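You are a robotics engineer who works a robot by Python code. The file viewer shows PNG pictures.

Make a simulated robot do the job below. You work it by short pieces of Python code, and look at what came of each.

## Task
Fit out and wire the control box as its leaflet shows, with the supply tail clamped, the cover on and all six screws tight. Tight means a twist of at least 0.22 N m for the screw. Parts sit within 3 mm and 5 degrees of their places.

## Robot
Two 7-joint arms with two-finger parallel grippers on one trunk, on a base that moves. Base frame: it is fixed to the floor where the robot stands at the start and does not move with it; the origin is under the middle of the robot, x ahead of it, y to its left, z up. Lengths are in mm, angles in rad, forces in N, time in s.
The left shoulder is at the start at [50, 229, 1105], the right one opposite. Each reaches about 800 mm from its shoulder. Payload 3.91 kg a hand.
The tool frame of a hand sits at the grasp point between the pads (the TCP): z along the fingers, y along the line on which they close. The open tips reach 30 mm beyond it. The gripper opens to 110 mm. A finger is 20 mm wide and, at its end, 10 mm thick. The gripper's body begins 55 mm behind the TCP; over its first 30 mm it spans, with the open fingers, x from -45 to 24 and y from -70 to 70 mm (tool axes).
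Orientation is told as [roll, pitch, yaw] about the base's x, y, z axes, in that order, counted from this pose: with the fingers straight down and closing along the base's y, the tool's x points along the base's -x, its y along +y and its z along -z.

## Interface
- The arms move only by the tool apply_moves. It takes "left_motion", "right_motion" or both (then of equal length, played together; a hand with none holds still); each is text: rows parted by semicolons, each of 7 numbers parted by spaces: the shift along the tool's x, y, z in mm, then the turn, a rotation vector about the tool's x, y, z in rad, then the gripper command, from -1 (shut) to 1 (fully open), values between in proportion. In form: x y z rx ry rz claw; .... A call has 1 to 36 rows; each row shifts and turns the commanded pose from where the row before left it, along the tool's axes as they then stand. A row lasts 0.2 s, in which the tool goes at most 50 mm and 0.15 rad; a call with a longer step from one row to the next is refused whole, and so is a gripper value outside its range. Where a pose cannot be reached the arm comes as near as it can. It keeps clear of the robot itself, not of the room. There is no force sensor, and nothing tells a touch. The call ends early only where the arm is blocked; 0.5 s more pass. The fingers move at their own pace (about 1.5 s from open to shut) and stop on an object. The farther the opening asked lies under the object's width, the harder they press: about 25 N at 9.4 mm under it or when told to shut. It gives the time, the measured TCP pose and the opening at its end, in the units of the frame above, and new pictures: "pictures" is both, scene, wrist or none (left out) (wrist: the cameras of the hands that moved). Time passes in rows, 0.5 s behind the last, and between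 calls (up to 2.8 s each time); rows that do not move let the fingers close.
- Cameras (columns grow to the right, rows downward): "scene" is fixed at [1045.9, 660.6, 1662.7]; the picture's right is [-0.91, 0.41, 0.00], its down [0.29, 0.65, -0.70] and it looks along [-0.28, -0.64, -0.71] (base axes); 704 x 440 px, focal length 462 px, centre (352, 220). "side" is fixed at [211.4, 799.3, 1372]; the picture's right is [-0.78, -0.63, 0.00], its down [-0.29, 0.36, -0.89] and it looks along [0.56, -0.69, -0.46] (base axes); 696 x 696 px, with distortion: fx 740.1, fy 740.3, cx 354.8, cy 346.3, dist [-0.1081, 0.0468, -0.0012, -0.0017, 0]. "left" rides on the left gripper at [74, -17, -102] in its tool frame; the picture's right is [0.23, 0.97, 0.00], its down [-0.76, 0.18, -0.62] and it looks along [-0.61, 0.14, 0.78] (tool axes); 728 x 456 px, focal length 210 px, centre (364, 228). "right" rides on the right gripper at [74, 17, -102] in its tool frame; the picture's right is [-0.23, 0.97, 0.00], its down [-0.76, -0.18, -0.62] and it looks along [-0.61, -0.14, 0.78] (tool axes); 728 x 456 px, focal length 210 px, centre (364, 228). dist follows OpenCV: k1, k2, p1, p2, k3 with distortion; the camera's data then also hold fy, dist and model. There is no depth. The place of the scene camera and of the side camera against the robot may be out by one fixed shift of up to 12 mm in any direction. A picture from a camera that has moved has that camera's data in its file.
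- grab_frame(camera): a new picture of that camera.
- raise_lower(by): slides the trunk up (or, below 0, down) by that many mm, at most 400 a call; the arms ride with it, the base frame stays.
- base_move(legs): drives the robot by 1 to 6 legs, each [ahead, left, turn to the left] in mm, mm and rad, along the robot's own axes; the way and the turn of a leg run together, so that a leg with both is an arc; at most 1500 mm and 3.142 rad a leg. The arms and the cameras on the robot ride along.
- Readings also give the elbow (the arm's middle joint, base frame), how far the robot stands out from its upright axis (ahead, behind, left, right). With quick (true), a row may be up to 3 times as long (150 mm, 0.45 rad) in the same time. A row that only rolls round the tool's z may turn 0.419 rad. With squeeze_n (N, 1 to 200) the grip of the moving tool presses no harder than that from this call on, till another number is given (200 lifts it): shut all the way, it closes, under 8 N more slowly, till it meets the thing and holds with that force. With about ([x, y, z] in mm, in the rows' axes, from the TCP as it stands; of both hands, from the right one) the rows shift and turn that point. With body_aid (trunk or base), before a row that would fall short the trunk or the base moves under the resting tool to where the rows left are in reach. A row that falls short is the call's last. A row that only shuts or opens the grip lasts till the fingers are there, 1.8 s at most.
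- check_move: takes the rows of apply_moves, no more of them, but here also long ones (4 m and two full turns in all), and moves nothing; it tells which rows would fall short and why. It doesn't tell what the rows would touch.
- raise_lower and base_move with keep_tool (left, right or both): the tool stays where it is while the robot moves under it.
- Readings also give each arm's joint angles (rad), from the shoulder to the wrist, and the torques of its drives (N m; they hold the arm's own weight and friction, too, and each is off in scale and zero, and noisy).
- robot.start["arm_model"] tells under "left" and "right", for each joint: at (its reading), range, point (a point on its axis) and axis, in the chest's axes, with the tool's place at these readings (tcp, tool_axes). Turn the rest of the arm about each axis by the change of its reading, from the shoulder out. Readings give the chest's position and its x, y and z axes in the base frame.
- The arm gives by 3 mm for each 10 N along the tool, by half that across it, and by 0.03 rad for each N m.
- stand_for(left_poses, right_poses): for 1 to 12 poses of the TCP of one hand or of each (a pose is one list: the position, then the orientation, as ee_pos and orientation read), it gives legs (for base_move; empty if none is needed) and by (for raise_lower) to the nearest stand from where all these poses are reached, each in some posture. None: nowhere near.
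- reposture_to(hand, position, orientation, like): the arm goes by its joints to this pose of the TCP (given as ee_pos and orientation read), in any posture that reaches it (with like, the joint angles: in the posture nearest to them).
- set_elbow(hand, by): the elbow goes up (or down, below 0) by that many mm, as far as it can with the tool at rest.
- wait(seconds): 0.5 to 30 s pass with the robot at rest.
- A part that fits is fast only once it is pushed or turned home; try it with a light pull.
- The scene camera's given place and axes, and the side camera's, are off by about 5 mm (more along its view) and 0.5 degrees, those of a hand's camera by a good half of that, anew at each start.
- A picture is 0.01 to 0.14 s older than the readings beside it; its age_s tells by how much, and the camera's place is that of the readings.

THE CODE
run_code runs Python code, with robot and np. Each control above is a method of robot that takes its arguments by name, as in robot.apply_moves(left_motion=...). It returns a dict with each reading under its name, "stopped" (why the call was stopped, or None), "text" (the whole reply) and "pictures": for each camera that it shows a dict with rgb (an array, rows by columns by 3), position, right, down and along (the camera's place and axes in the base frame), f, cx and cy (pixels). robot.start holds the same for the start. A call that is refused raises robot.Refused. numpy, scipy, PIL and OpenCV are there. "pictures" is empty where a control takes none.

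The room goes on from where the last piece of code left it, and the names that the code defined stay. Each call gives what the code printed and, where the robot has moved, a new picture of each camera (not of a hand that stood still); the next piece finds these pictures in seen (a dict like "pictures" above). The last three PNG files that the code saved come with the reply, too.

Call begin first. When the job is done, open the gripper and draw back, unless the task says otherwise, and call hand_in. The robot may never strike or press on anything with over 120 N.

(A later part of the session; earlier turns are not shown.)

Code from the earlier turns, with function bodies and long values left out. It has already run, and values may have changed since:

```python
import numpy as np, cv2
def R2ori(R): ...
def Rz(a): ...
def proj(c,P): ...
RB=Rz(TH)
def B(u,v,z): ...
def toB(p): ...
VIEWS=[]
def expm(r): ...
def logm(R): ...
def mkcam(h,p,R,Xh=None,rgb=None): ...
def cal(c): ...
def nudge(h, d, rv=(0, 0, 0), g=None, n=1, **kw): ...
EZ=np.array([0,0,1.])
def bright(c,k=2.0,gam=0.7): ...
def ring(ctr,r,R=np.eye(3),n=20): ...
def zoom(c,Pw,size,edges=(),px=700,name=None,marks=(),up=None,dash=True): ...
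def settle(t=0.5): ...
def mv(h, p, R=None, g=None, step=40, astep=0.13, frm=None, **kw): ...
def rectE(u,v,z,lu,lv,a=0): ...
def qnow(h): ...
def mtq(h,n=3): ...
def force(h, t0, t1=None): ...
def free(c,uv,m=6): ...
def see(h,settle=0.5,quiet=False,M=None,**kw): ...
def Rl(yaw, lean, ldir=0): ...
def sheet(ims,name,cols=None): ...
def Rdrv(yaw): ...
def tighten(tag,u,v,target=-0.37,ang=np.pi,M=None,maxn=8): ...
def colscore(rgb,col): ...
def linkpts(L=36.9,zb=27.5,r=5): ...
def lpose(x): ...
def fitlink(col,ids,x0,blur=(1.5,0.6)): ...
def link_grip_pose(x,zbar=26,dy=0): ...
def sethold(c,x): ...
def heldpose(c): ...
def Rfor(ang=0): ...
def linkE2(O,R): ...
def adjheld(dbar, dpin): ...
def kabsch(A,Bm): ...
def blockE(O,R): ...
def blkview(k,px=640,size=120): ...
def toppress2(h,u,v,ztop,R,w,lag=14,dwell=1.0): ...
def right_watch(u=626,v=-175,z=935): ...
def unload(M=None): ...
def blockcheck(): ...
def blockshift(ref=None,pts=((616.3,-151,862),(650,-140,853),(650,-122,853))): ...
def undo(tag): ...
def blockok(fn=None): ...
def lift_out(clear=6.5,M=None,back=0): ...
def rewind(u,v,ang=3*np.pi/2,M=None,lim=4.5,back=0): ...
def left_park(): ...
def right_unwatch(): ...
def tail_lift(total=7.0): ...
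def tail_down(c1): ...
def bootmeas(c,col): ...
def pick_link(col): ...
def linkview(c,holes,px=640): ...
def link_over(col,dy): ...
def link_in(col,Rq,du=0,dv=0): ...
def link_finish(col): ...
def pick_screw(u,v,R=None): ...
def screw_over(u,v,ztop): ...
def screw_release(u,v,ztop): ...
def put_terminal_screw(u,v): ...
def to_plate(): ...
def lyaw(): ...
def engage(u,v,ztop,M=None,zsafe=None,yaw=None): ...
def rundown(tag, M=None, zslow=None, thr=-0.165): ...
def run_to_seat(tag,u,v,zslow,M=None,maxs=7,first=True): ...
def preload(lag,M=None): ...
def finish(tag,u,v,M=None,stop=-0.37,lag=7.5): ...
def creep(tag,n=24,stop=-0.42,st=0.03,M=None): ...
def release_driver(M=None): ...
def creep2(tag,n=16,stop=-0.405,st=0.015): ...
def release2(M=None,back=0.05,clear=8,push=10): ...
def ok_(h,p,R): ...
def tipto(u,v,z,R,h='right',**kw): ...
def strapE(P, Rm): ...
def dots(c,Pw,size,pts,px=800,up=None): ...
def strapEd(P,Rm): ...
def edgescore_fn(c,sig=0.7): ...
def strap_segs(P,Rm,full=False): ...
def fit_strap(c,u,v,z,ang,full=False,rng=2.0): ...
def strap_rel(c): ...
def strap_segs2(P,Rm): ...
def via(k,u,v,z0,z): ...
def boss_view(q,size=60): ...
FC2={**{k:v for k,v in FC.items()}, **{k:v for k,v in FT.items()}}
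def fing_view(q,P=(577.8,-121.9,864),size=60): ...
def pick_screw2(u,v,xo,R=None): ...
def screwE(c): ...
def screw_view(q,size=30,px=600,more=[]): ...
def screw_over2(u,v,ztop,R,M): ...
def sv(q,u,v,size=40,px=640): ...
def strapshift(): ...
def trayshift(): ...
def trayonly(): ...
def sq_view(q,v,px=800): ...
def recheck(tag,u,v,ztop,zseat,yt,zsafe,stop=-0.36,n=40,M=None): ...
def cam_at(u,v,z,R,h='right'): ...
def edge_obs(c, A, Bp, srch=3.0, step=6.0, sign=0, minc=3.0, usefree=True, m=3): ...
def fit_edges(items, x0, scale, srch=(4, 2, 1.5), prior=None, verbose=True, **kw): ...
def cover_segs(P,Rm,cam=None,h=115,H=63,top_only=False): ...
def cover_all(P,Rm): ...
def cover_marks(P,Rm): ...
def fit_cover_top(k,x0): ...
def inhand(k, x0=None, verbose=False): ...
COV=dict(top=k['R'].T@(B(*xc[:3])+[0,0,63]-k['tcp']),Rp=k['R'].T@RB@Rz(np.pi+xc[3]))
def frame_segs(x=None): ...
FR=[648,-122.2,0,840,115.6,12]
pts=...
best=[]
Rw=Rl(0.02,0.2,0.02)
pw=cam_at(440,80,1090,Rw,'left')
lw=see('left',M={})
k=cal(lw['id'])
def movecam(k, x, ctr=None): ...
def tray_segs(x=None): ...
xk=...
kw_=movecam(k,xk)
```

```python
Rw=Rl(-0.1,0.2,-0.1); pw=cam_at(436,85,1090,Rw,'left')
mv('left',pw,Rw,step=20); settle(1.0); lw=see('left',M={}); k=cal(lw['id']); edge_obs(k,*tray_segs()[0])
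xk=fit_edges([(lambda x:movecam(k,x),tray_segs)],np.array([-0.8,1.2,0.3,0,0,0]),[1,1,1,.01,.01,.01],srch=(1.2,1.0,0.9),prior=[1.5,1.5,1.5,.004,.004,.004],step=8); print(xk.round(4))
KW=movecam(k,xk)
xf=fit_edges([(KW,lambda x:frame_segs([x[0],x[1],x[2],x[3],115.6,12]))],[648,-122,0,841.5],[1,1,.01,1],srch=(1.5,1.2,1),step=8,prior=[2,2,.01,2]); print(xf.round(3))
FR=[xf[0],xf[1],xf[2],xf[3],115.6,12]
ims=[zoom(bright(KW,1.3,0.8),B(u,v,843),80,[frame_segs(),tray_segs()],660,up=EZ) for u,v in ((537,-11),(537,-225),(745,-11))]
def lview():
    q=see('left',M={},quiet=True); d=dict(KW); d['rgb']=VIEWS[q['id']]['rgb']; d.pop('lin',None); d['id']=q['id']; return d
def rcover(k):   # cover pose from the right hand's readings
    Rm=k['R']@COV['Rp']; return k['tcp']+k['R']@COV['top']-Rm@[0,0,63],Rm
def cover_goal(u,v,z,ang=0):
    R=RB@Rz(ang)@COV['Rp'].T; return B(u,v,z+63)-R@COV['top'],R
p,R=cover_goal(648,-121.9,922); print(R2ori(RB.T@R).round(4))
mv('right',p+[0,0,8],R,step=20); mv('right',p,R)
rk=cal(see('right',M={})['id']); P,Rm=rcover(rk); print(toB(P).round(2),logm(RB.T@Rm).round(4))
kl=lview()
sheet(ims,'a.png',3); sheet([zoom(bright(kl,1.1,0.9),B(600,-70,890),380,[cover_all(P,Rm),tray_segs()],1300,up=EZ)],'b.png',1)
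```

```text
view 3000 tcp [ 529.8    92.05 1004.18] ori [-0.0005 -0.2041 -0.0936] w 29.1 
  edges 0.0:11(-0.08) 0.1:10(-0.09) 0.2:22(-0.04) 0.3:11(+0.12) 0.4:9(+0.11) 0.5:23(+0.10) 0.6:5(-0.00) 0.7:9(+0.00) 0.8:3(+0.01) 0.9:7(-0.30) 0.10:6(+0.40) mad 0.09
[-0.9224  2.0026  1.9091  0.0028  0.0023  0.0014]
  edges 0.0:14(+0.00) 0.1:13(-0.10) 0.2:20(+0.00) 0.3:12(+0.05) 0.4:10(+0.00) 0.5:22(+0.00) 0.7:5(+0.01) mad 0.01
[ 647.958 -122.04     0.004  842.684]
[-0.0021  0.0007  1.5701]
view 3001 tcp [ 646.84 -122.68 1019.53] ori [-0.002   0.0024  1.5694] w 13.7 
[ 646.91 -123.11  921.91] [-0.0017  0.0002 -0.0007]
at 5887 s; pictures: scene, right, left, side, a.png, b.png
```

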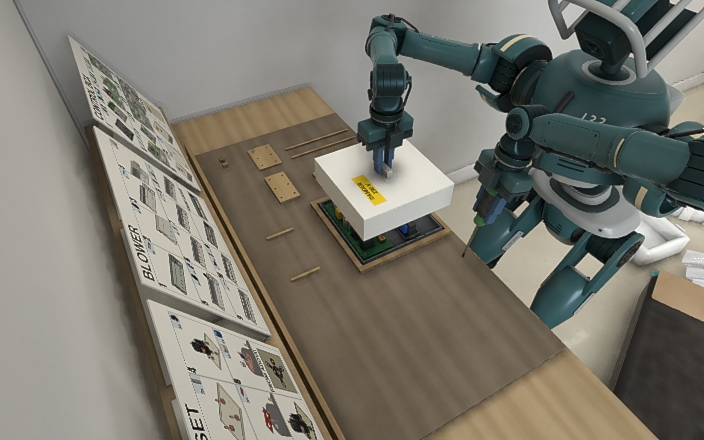

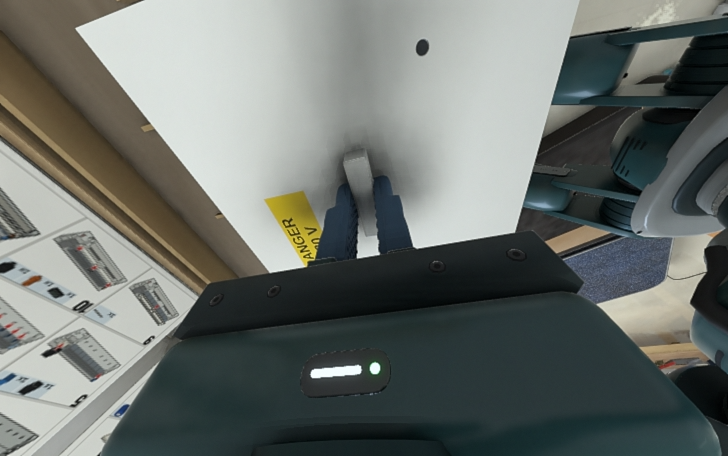

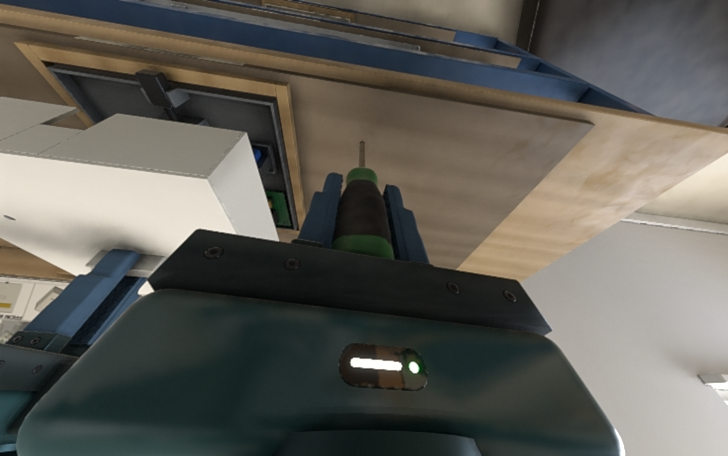

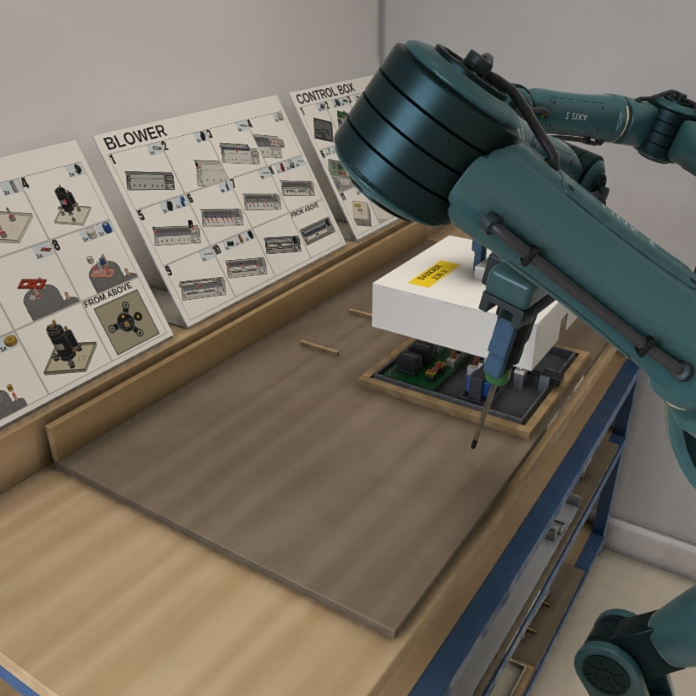

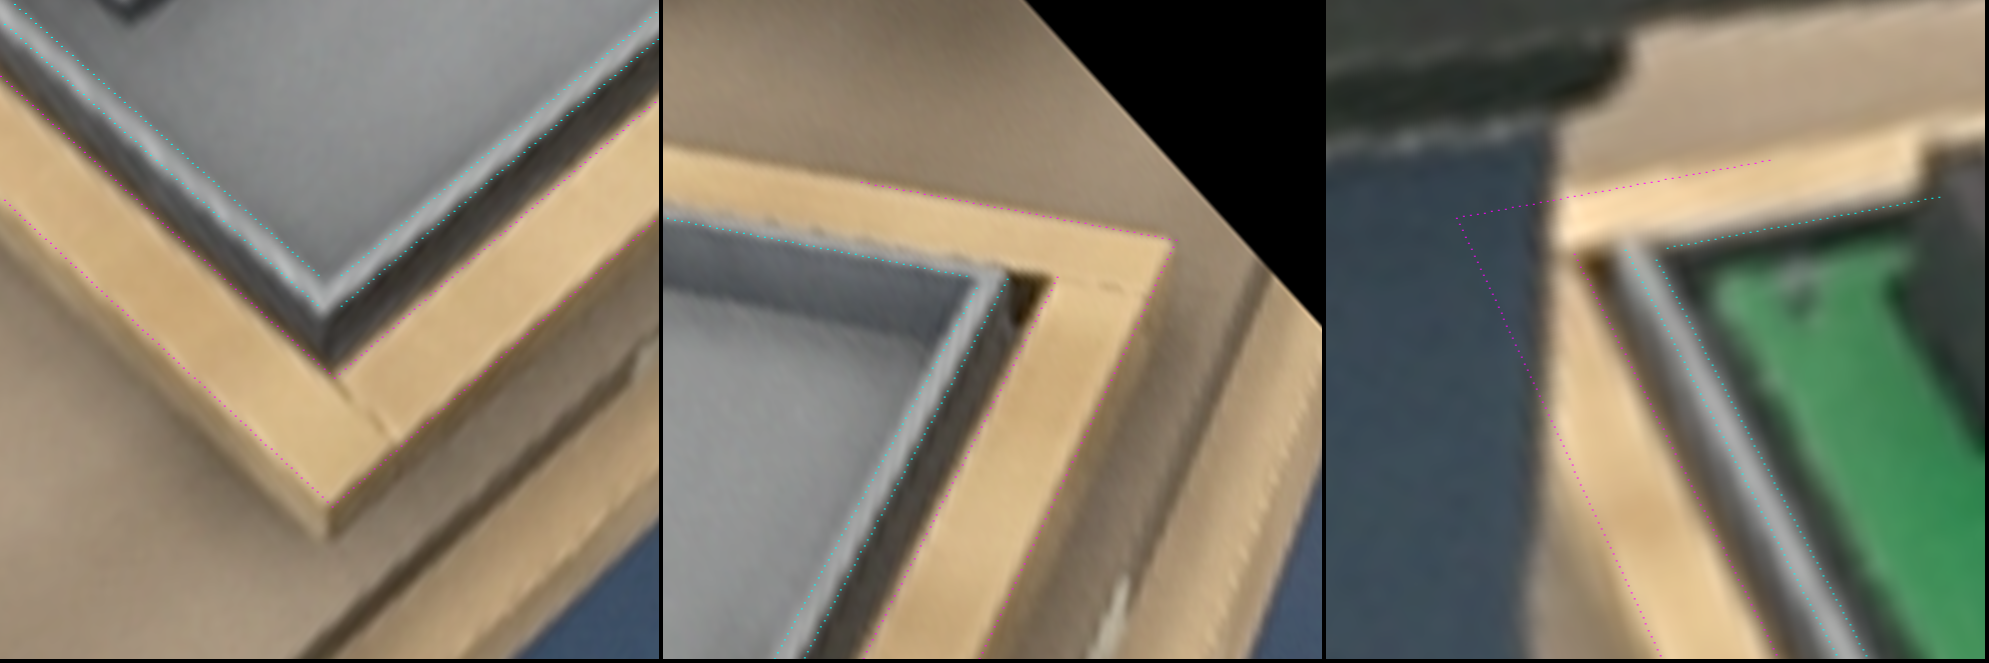

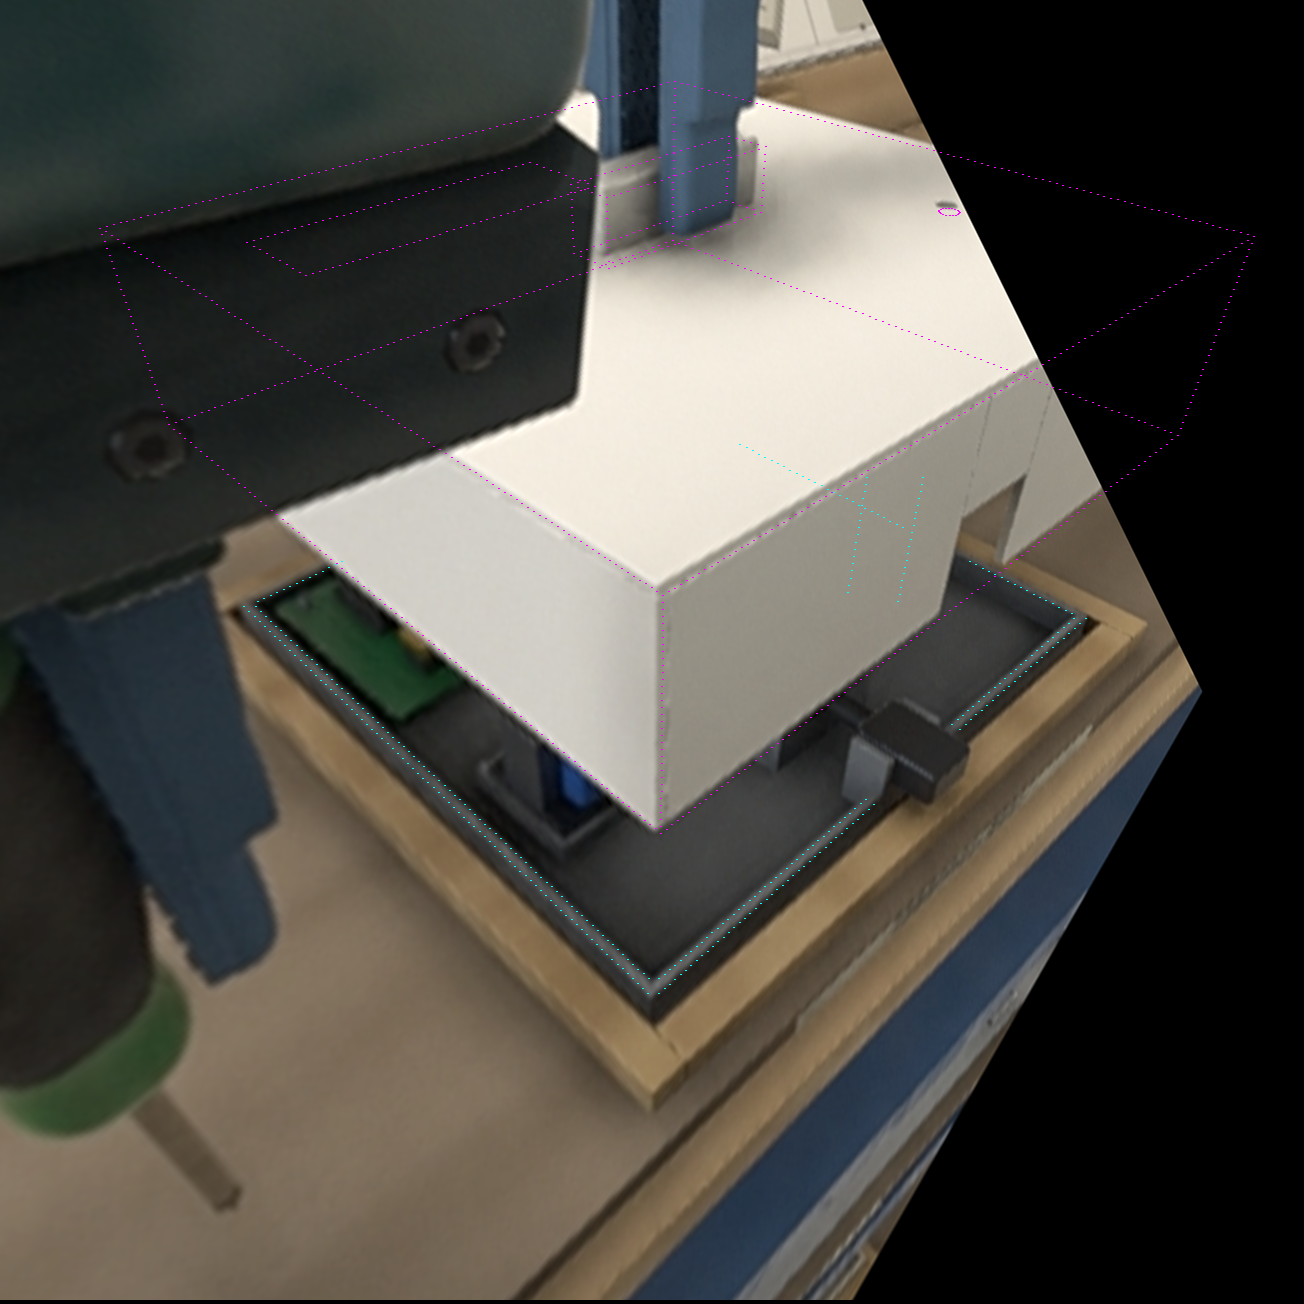

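```python
def cov_segs_left(P,Rm,h=115,H=63):
    W=lambda x,y,z:P+Rm@np.array([x,y,z],float)
    return [(W(-h,h-1,0),W(-h,19,0)),(W(-h,-22,0),W(-h,-h+1,0)),(W(-h+1,h,0),W(h-1,h,0)),
            (W(-h,h-1,H),W(-h,-h+1,H)),(W(-h+1,h,H),W(h-1,h,H)),(W(-h+1,-h,H),W(10,-h,H)),
            (W(-h,h,2),W(-h,h,H-2)),(W(-h,-h,2),W(-h,-h,H-2)),(W(h,h,2),W(h,h,H-2))]
def cover_left(verbose=True,srch=(3,1.5,1.0)):
    rq=see('right',M={},quiet=True); rk=cal(rq['id']); P,Rm=rcover(rk); kl=lview()
    x0=np.r_[toB(P),logm(RB.T@Rm)]; xs=x0+COV.get('bias',np.zeros(6))
    x=fit_edges([(kl,lambda x:cov_segs_left(B(*x[:3]),RB@expm(np.array(x[3:6]))))],xs,[1,1,1,.01,.01,.01],srch=srch,prior=[3,3,3,.006,.006,.01],step=7,verbose=verbose)
    COV['bias']=x-x0; print('cover',x[:3].round(2),x[3:].round(4),' fk',x0[:3].round(2),x0[3:].round(4))
    return x,kl,rq
def cov_pics(x,kl,size=70,px=660):
    P,Rm=B(*x[:3]),RB@expm(x[3:6])
    return [zoom(bright(kl,1.15,0.8),B(u,v,848),size,[cov_segs_left(P,Rm),tray_segs()[:3]],px,up=EZ) for u,v in ((537,-11),(537,-222),(690,-11))]
nudge('right',(0.5,0.8,-30),n=4)
x,kl,rq=cover_left()
nudge('right',(648-x[0],-122-x[1],862-x[2]),n=4)
x,kl,rq=cover_left()
sheet(cov_pics(x,kl),'a.png',3)
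```

```text
edges 0.0:13(-0.00) 0.1:10(-0.01) 0.2:22(-0.00) 0.3:20(+0.01) 0.4:13(-0.01) 0.6:8(+0.09) mad 0.01
cover [ 646.58 -118.2   897.54] [-0.0008  0.0009  0.0014]  fk [ 647.83 -121.05  893.98] [-0.0011 -0.     -0.0001]
  edges 0.0:13(+0.09) 0.1:13(-0.01) 0.2:25(+0.01) 0.3:25(-0.00) 0.4:21(+0.11) 0.5:11(-0.01) 0.6:8(-0.00) mad 0.10
cover [ 648.18 -123.4   859.64] [0.0014 0.005  0.0013]  fk [ 649.16 -124.75  857.98] [-0.001   0.     -0.0006]
at 5891 s; pictures: scene, right, side, a.png
```

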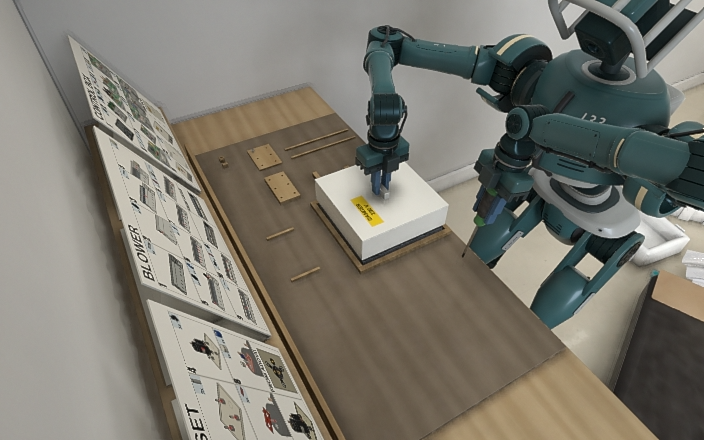

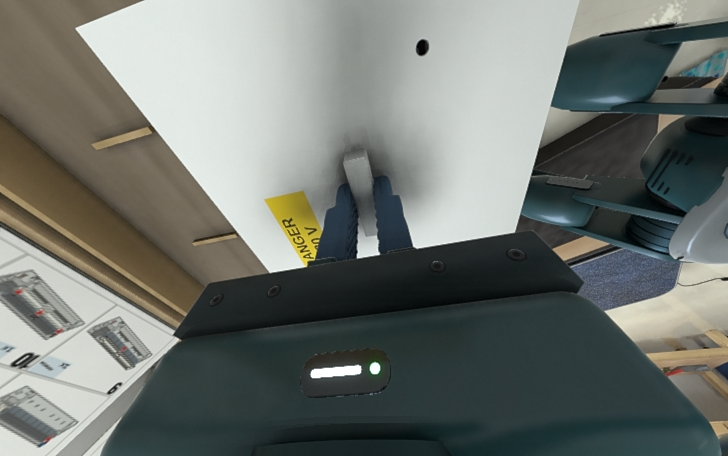

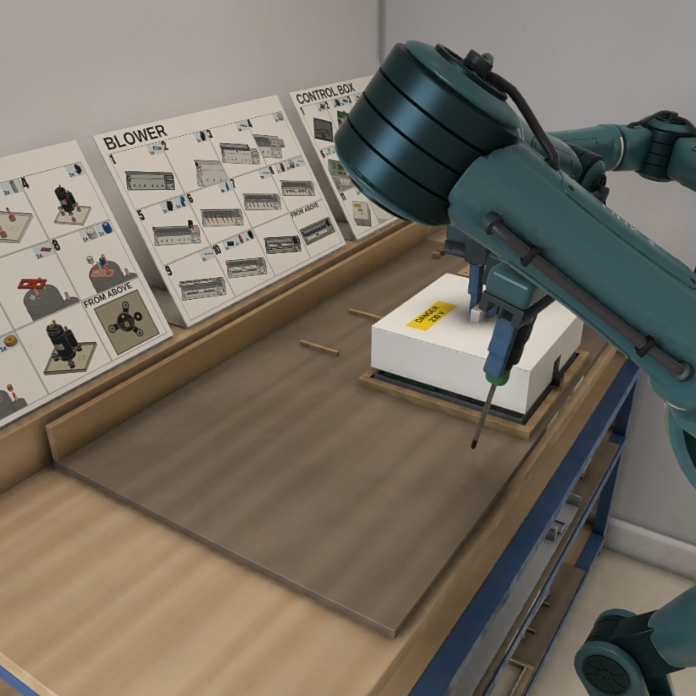

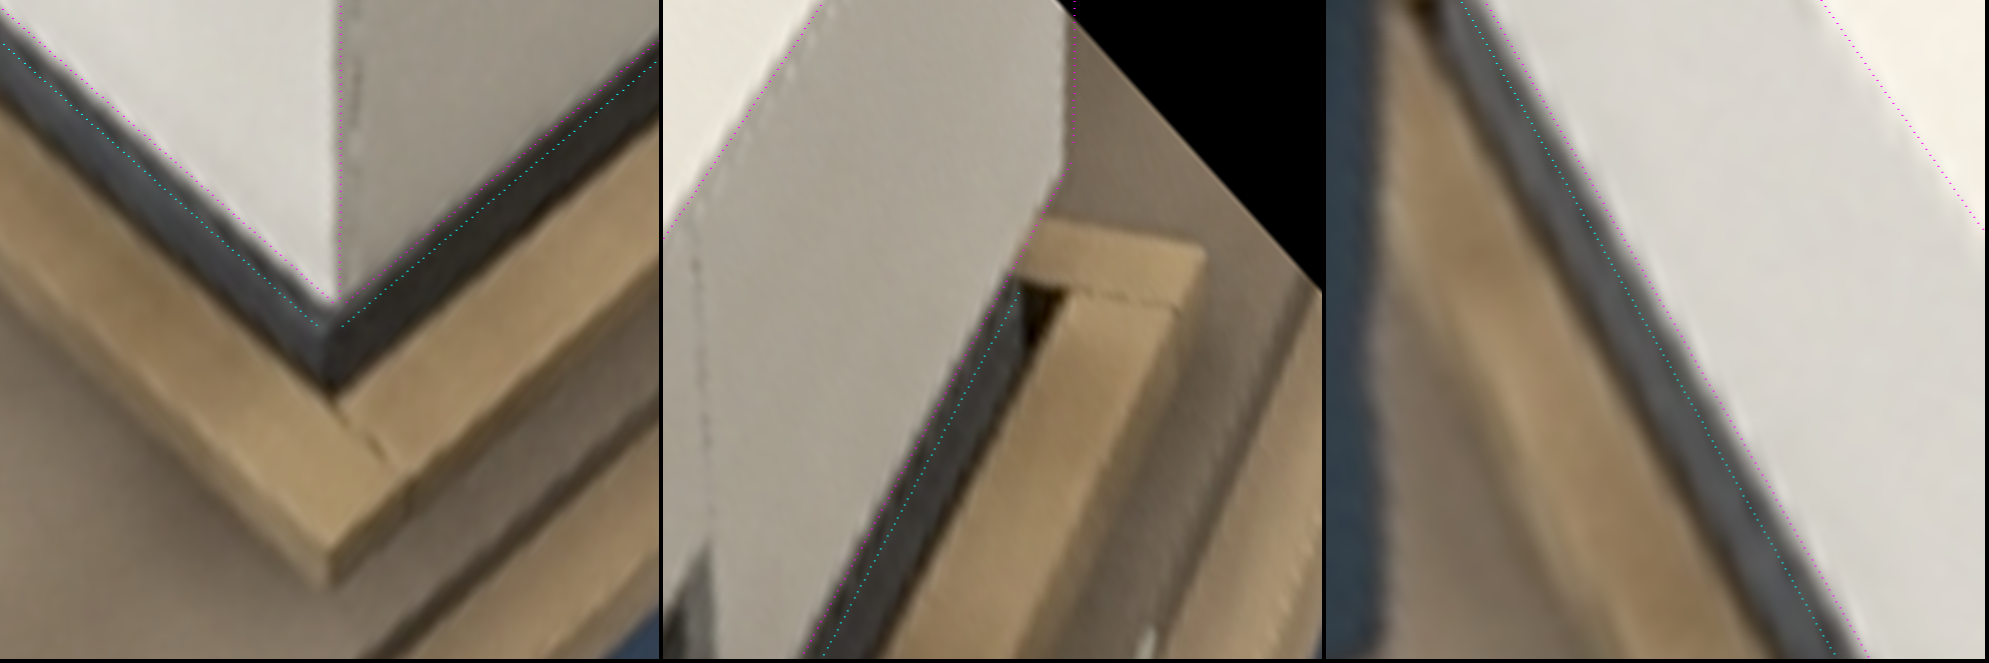

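```python
def cov_segs_left(P,Rm,h=115,H=63):
    W=lambda x,y,z:P+Rm@np.array([x,y,z],float)
    return [(W(-h,h-1,0),W(-h,19,0)),(W(-h,-22,0),W(-h,-h+1,0)),(W(-h+1,h,0),W(h-1,h,0)),
            (W(-h,h-1,H),W(-h,-h+1,H)),(W(-h+1,h,H),W(h-1,h,H)),(W(-h+1,-h,H),W(60,-h,H)),
            (W(-h,h,2),W(-h,h,H-2)),(W(-h,-h,1.5),W(-h,-h,16)),(W(h,h,2),W(h,h,H-2))]
for pr in ([3,3,3,.006,.006,.01,0.01,0.01],[3,3,3,.003,.003,.01,2,2],[3,3,3,.003,.003,.01,0.01,2]):
    xx=fit_edges([(kl,lambda x:cov_segs_left(B(*x[:3]),RB@expm(np.array(x[3:6])),x[6],x[7]))],np.r_[x[:3],0,0,x[5],115,63],[1,1,1,.01,.01,.01,1,1],srch=(2.5,1.5,1.2),prior=pr,step=3); print(xx.round(4))
rk=cal(rq['id']); P,Rm=rcover(rk); hole=P+Rm@[-45,-70,63]
im=zoom(bright(rk,3.0,0.55),hole,16,[ring(hole,3)],700)
sheet([im,zoom(bright(kl,1.1,0.9),B(600,-90,870),330,[cov_segs_left(B(*x[:3]),RB@expm(x[3:6])),tray_segs()[:3]],1200,up=EZ)],'a.png',2)
```

```text
edges 0.0:31(+0.09) 0.1:30(-0.02) 0.2:58(-0.00) 0.3:59(-0.09) 0.4:50(+0.11) 0.5:30(-0.01) 0.6:19(+0.00) mad 0.10
[ 648.1685 -123.401   859.6658    0.0012    0.0049    0.0013  114.9991   63.0017]
  edges 0.0:31(+0.00) 0.1:30(+0.00) 0.2:59(-0.00) 0.3:60(-0.00) 0.4:50(+0.00) 0.5:29(+0.01) 0.6:20(+0.10) 0.7:4(-0.01) mad 0.01
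[ 647.846  -123.188   858.8613   -0.0028    0.0003    0.0004  114.1894   64.112 ]
  edges 0.0:31(+0.00) 0.1:30(+0.00) 0.2:59(-0.00) 0.3:60(-0.00) 0.4:50(+0.00) 0.5:29(+0.01) 0.6:20(+0.09) 0.7:4(-0.01) mad 0.01
[ 649.3227 -124.6455  857.2453   -0.0027    0.0004    0.0004  114.9999   64.5405]
at 5891 s; pictures: a.png
```

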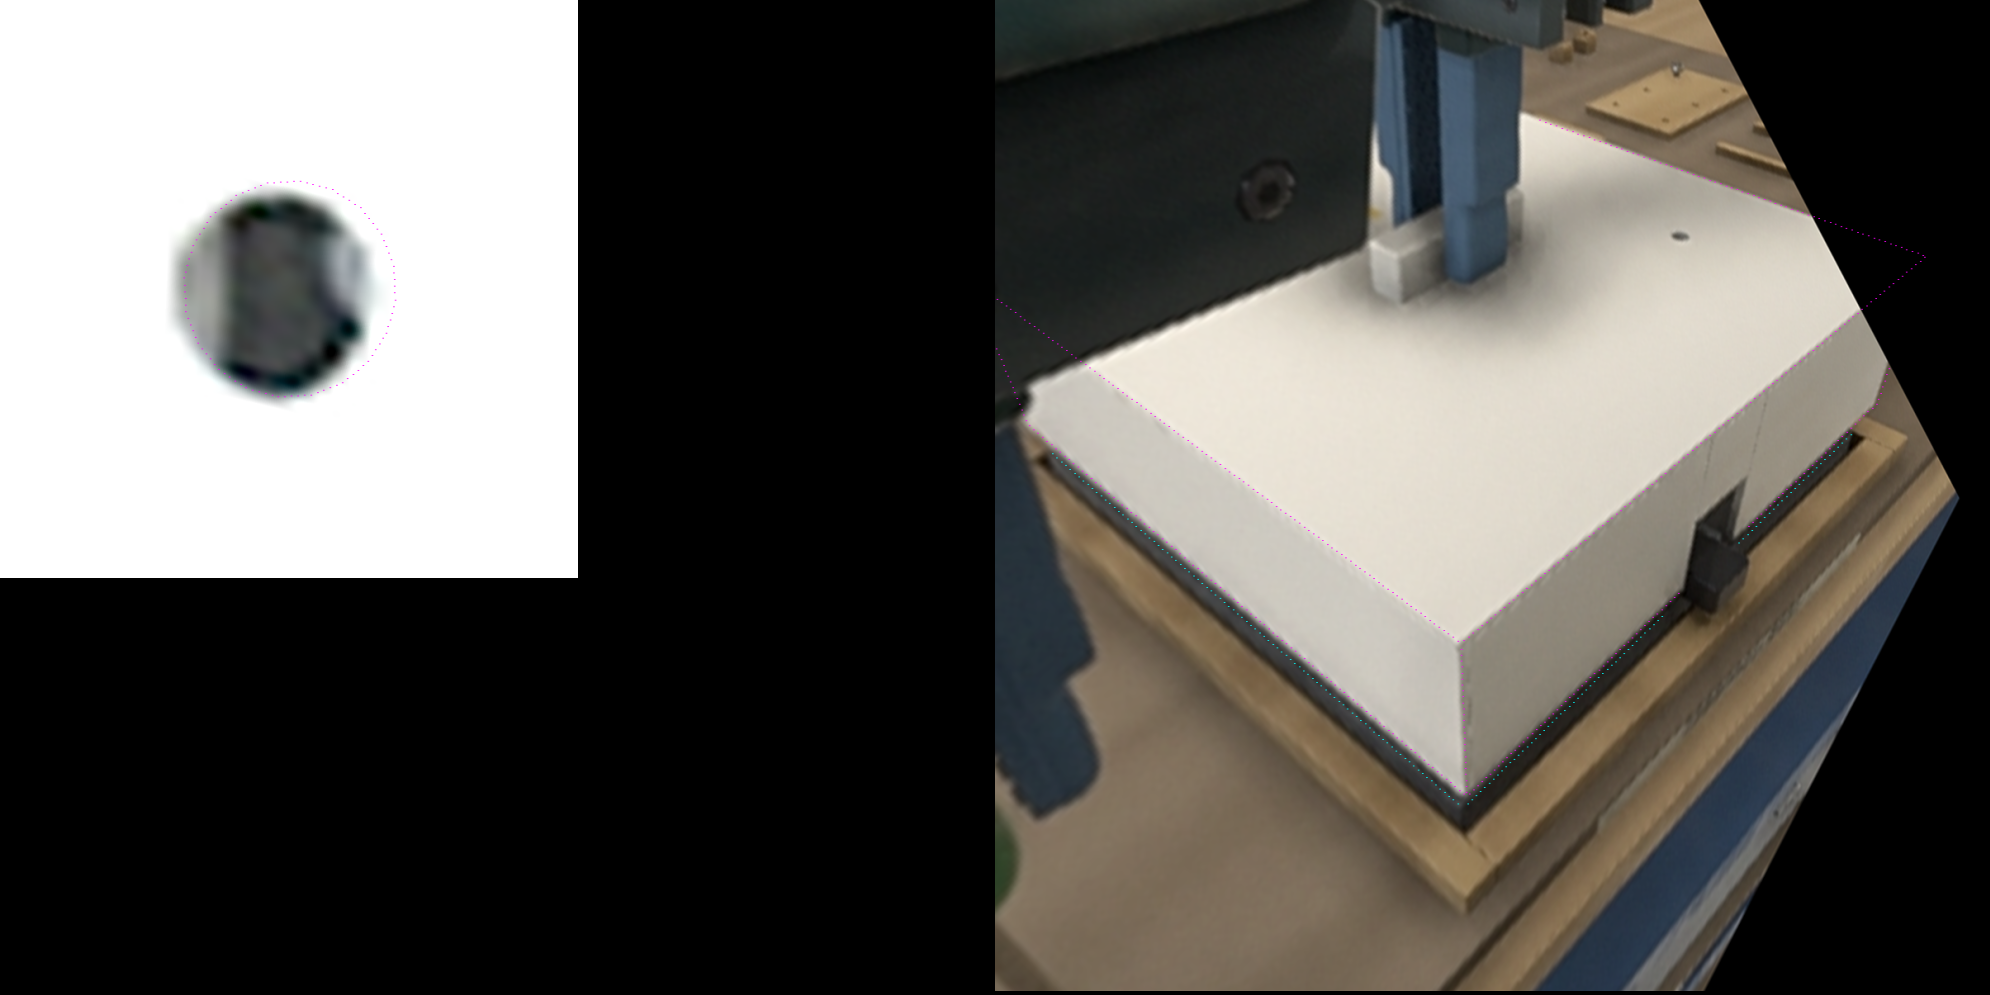

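```python
CH,CZ=114.0,64.0
camt=np.array([74,17,-102.]); COV['top']=camt+(COV['top']-camt)*114/115; print(COV['top'].round(2))
def hole_centre(k,Pw,r=3.0):
    # centre of a dark round hole in a plane z = const (sub-pixel, from its outline)
    x=fit_edges([(k,lambda x:[(Pw+RB@np.array([x[0]+x[2]*np.cos(a),x[1]+x[2]*np.sin(a),0]),Pw+RB@np.array([x[0]+x[2]*np.cos(a+.39),x[1]+x[2]*np.sin(a+.39),0])) for a in np.arange(16)*np.pi/8])],[0,0,r],[1,1,1],srch=(2,1,1),step=0.4,verbose=False)
    return x
for i in (2985,2986,2992):
    k=cal(i); x_=fit_edges([(k,lambda x:cover_segs(B(*x[:3]),RB@Rz(np.pi+x[3]),k,h=CH,H=CZ,top_only=True))],[829.2,156.8,831,0],[1,1,1,.01],verbose=False,step=4)
    Rm=RB@Rz(np.pi+x_[3]); hp=B(*x_[:3])+Rm@[-44.3,-70,CZ]; hc=hole_centre(k,hp); print(i,x_.round(3),'hole',(np.array([-44.3,-70])-hc[:2]).round(2),hc[2].round(2))
def rcover(k):
    Rm=k['R']@COV['Rp']; return k['tcp']+k['R']@COV['top']-Rm@[0,0,CZ],Rm
def cover_left(verbose=False,srch=(2.5,1.5,1.0)):
    rq=see('right',M={},quiet=True); rk=cal(rq['id']); P,Rm=rcover(rk); kl=lview()
    x0=np.r_[toB(P),logm(RB.T@Rm)]; xs=x0+COV.get('bias',np.zeros(6))
    x=fit_edges([(kl,lambda x:cov_segs_left(B(*x[:3]),RB@expm(np.array(x[3:6])),CH,CZ))],xs,[1,1,1,.01,.01,.01],srch=srch,prior=[3,3,3,.005,.005,.01],step=4,verbose=verbose)
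    COV['bias']=x-x0; print('cover',x[:3].round(2),x[3:].round(4),' fk',x0[:3].round(2),x0[3:].round(4))
    return x,kl,rq
def cov_pics(x,kl,size=70,px=660):
    P,Rm=B(*x[:3]),RB@expm(x[3:6])
    return [zoom(bright(kl,1.15,0.8),B(u,v,846),size,[cov_segs_left(P,Rm,CH,CZ),tray_segs()[:3]],px,up=EZ) for u,v in ((537,-11),(537,-222),(690,-11))]
COV['bias']=np.array([-1.5,1.0,0.9,-0.002,0,0.001])
x,kl,rq=cover_left(True)
def cover_servo(u,v,z,ang,n=7,tol=0.3):
    for it in range(n):
        x,kl,rq=cover_left(); e=np.array([u,v,z])-x[:3]; er=np.array([0,0,ang])-x[3:]
        if np.abs(e[:2]).max()<tol and abs(e[2])<0.9 and abs(er[2])<0.0015: break
        if it==n-1: break
        d=np.where(np.abs(e)<1.5,0.7*e,e); d[2]=0 if abs(e[2])<0.6 else d[2]
        nudge('right',d,rv=np.array([0,0,er[2]*0.8 if abs(er[2])>0.001 else 0]),n=2)
    return x,kl,rq
x,kl,rq=cover_servo(647.9,-121.9,850.5,0)
sheet(cov_pics(x,kl),'a.png',3)
```

```text
[ 0.89  0.14 33.44]
2985 [828.641 157.439 831.558   0.002] hole [-44.62 -69.7 ] 3.02
2986 [829.27  156.589 830.722   0.003] hole [-44.64 -69.88] 3.06
2992 [829.281 157.779 830.574   0.001] hole [-44.71 -69.86] 3.16
  edges 0.0:23(+0.00) 0.1:22(-0.00) 0.2:44(+0.00) 0.3:45(+0.00) 0.4:37(-0.00) 0.5:22(-0.00) 0.6:15(+0.00) 0.7:3(-0.01) mad 0.00
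cover [ 647.48 -122.85  859.28] [-0.0026  0.0002  0.0003]  fk [ 649.01 -125.39  858.27] [-0.001   0.     -0.0006]
cover [ 647.48 -122.87  859.26] [-0.0027  0.0004  0.0002]  fk [ 649.01 -125.39  858.27] [-0.001   0.     -0.0006]
cover [ 647.58 -123.08  849.96] [-0.0035  0.001   0.0002]  fk [ 649.18 -125.41  848.81] [-0.0013 -0.     -0.0009]
cover [ 647.63 -122.24  850.08] [-0.0039  0.0029  0.0022]  fk [ 647.5  -125.64  849.04] [-0.0025  0.0027  0.0009]
cover [ 649.49 -122.11  850.62] [-0.0008 -0.0057 -0.0059]  fk [ 650.85 -123.99  851.18] [ 0.0001 -0.0073 -0.0079]
cover [ 647.05 -120.39  850.15] [ 0.001  -0.0049  0.0037]  fk [ 648.61 -123.58  847.47] [ 0.0006 -0.0044  0.0012]
cover [ 647.59 -122.99  849.72] [-0.0017 -0.0044  0.0022]  fk [ 647.75 -125.73  848.54] [-0.0004 -0.0053  0.0005]
cover [ 648.15 -122.07  850.94] [-0.0011 -0.004  -0.0064]  fk [ 649.33 -124.12  850.03] [ 0.0009 -0.0048 -0.0089]
at 5903 s; pictures: scene, right, side, a.png
```

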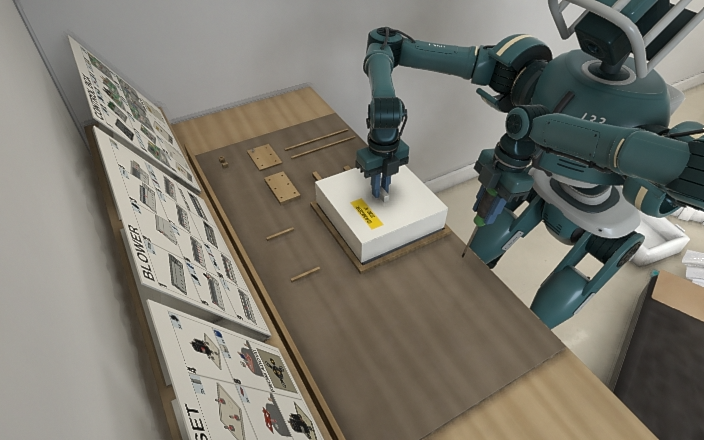

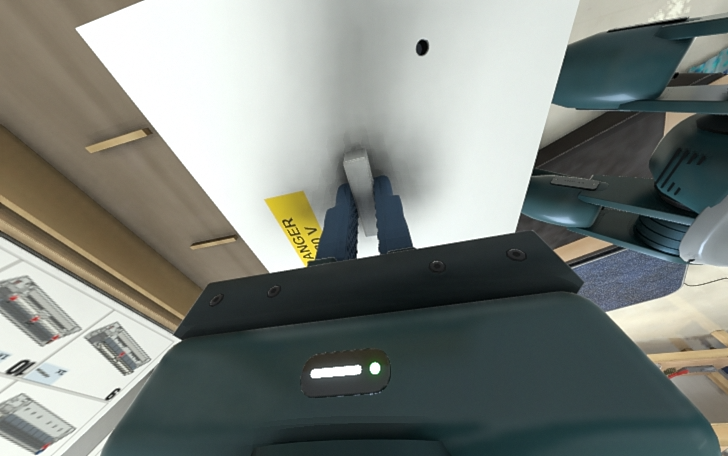

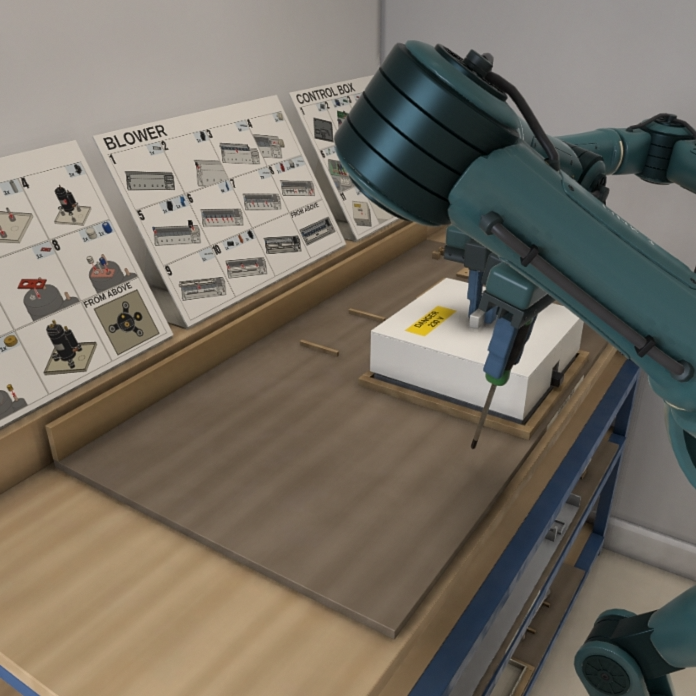

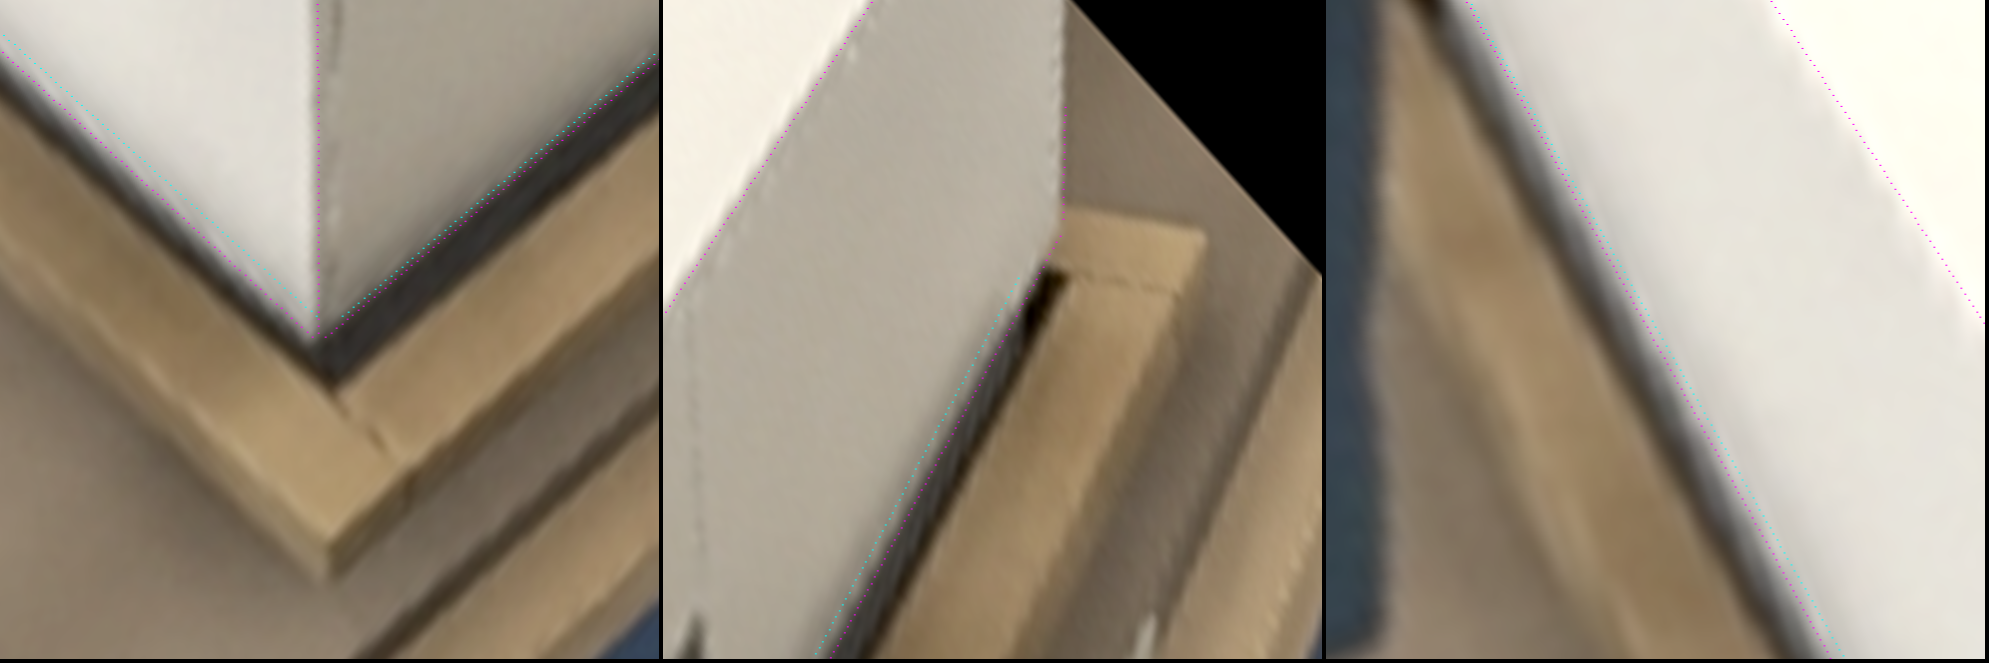

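```python
def cover_servo(u,v,z,ang,n=14,tol=0.45):
    for it in range(n):
        x,kl,rq=cover_left(); e=np.array([u,v,z])-x[:3]; er=ang-x[5]
        worst=np.abs(e[:2]).max()+114*abs(er)
        if worst<tol: break
        if it==n-1: break
        d=np.clip(0.5*e,-0.5,0.5); d=np.where(np.abs(e)>0.15,d,0); d[2]=0 if abs(e[2])<1.3 else d[2]
        nudge('right',d,rv=np.array([0,0,np.clip(er*0.4,-0.002,0.002) if abs(er)>0.0012 else 0]),n=2)
    print('it',it,'worst %.2f'%worst)
    return x,kl,rq
x,kl,rq=cover_servo(647.9,-121.9,850.3,0.0)
```

```text
cover [ 648.16 -122.06  850.95] [-0.0013 -0.0041 -0.0065]  fk [ 649.31 -124.22  849.98] [ 0.0009 -0.0047 -0.0091]
cover [ 648.16 -122.04  850.96] [-0.0012 -0.0042 -0.0065]  fk [ 649.31 -124.17  849.98] [ 0.0008 -0.0047 -0.009 ]
cover [ 647.35 -121.47  851.15] [-0.001  -0.0037  0.0027]  fk [ 647.77 -123.4   850.46] [ 0.0002 -0.0048  0.0003]
cover [ 647.06 -122.59  851.19] [-0.0016 -0.0037  0.0021]  fk [ 648.22 -125.17  849.12] [-0.0005 -0.0034 -0.0005]
cover [ 647.61 -121.62  851.45] [-0.0011 -0.0037  0.0025]  fk [ 647.45 -123.76  850.29] [ 0.0027 -0.0035  0.0018]
cover [ 647.63 -121.61  851.47] [-0.0011 -0.0038  0.0024]  fk [ 647.45 -123.86  850.29] [ 0.0027 -0.0036  0.0016]
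cover [ 648.27 -122.98  850.73] [-0.0013 -0.0037 -0.0073]  fk [ 648.68 -125.24  849.79] [ 0.0014 -0.0033 -0.0088]
cover [ 648.27 -122.97  850.74] [-0.0012 -0.0038 -0.0074]  fk [ 648.69 -125.2   849.84] [ 0.0013 -0.0034 -0.0086]
cover [ 647.98 -122.2   851.04] [ 0.0009 -0.003  -0.0007]  fk [ 648.99 -124.69  850.12] [ 0.0025 -0.0027 -0.002 ]
it 8 worst 0.38
at 5917 s; pictures: scene, side
```

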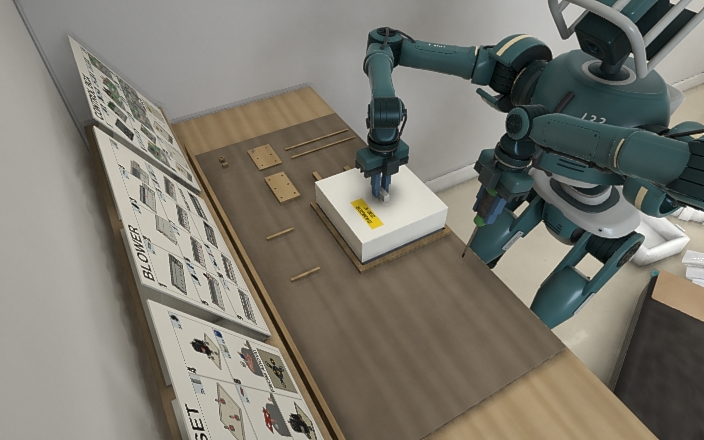

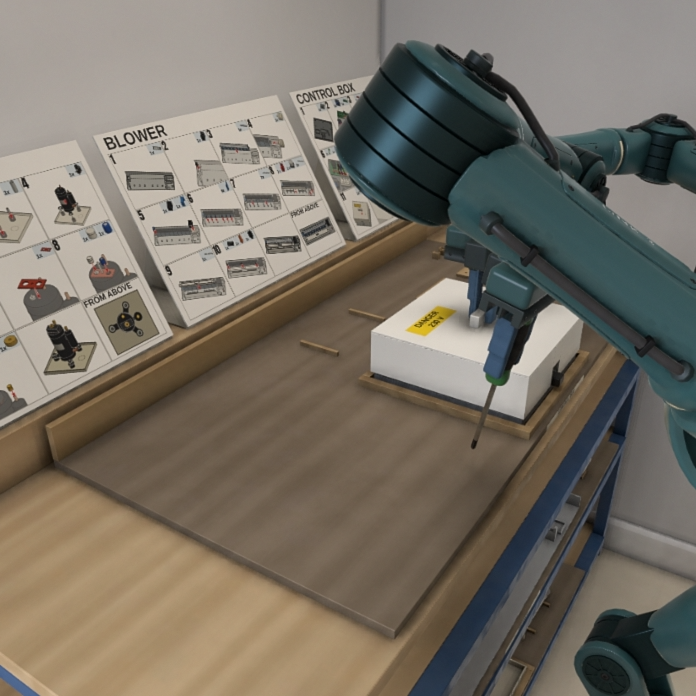

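```python
t0=mtq('right',3); z0=x[2]; cmd=0
for i in range(10):
    dz=2.5 if i==0 else 1.8
    nudge('right',(0,0,-dz),n=2); cmd+=dz; x,kl,rq=cover_left(); lag=x[2]-(z0-cmd); print('   cmd',round(cmd,1),'lag %.1f'%lag,'F',force('right',t0).round(1))
    if lag>2.2: break
sheet(cov_pics(x,kl),'a.png',3)
```

```text
cover [ 647.81 -121.76  848.63] [ 0.0005 -0.0005  0.0006]  fk [ 648.88 -124.84  847.27] [ 0.0002 -0.0007  0.0002]
   cmd 2.5 lag 0.1 F [0.7 0.6 0.2]
cover [ 647.18 -121.38  846.43] [0.002  0.0007 0.0003]  fk [ 648.97 -124.1   845.08] [ 0.0026 -0.0033 -0.0017]
   cmd 4.3 lag -0.3 F [-0.6 -0.4 -0.2]
cover [ 647.37 -121.57  845.53] [0.0003 0.0003 0.0001]  fk [ 649.35 -124.2   844.76] [ 0.0023 -0.0019 -0.0013]
   cmd 6.1 lag 0.6 F [ 0.6 -0.3 -0.3]
cover [ 647.84 -122.12  843.1 ] [ 0.0003  0.0038 -0.0004]  fk [ 648.25 -124.31  842.67] [ 0.0036  0.0015 -0.0011]
   cmd 7.9 lag -0.0 F [-1.2  0.6 -0.1]
cover [ 648.25 -122.4   840.91] [-0.0017 -0.0013  0.0002]  fk [ 647.84 -124.36  840.79] [ 0.0019 -0.001  -0.    ]
   cmd 9.7 lag -0.4 F [-1.  -0.6 -0.2]
cover [ 647.15 -122.47  838.63] [-0.0026  0.0081 -0.002 ]  fk [ 649.5  -124.33  839.01] [ 0.0026 -0.0008  0.0005]
   cmd 11.5 lag -0.9 F [-0.7 -0.3 -0.4]
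cover [ 648.7  -123.86  835.46] [-0.0139 -0.001  -0.0029]  fk [ 649.1  -124.28  836.09] [-0.0026 -0.0033  0.0004]
   cmd 13.3 lag -2.3 F [-0.3  0.4 -0.9]
cover [ 649.43 -124.75  833.09] [-0.015  -0.0024 -0.0037]  fk [ 649.3  -123.84  835.91] [-0.0003 -0.0014  0.0001]
   cmd 15.1 lag -2.9 F [-2.   1.1 -0.3]
cover [ 649.14 -124.84  833.  ] [-0.0154  0.0012 -0.005 ]  fk [ 649.41 -123.93  835.89] [-0.0009 -0.0015  0.0002]
   cmd 16.9 lag -1.1 F [-2.   0.2  3.2]
cover [ 649.88 -124.84  832.89] [-0.0151 -0.0027 -0.0032]  fk [ 649.41 -123.93  835.89] [-0.0009 -0.0016  0.0003]
   cmd 18.7 lag 0.6 F [-1.9 -0.   7.1]
at 5935 s; pictures: scene, right, side, a.png
```

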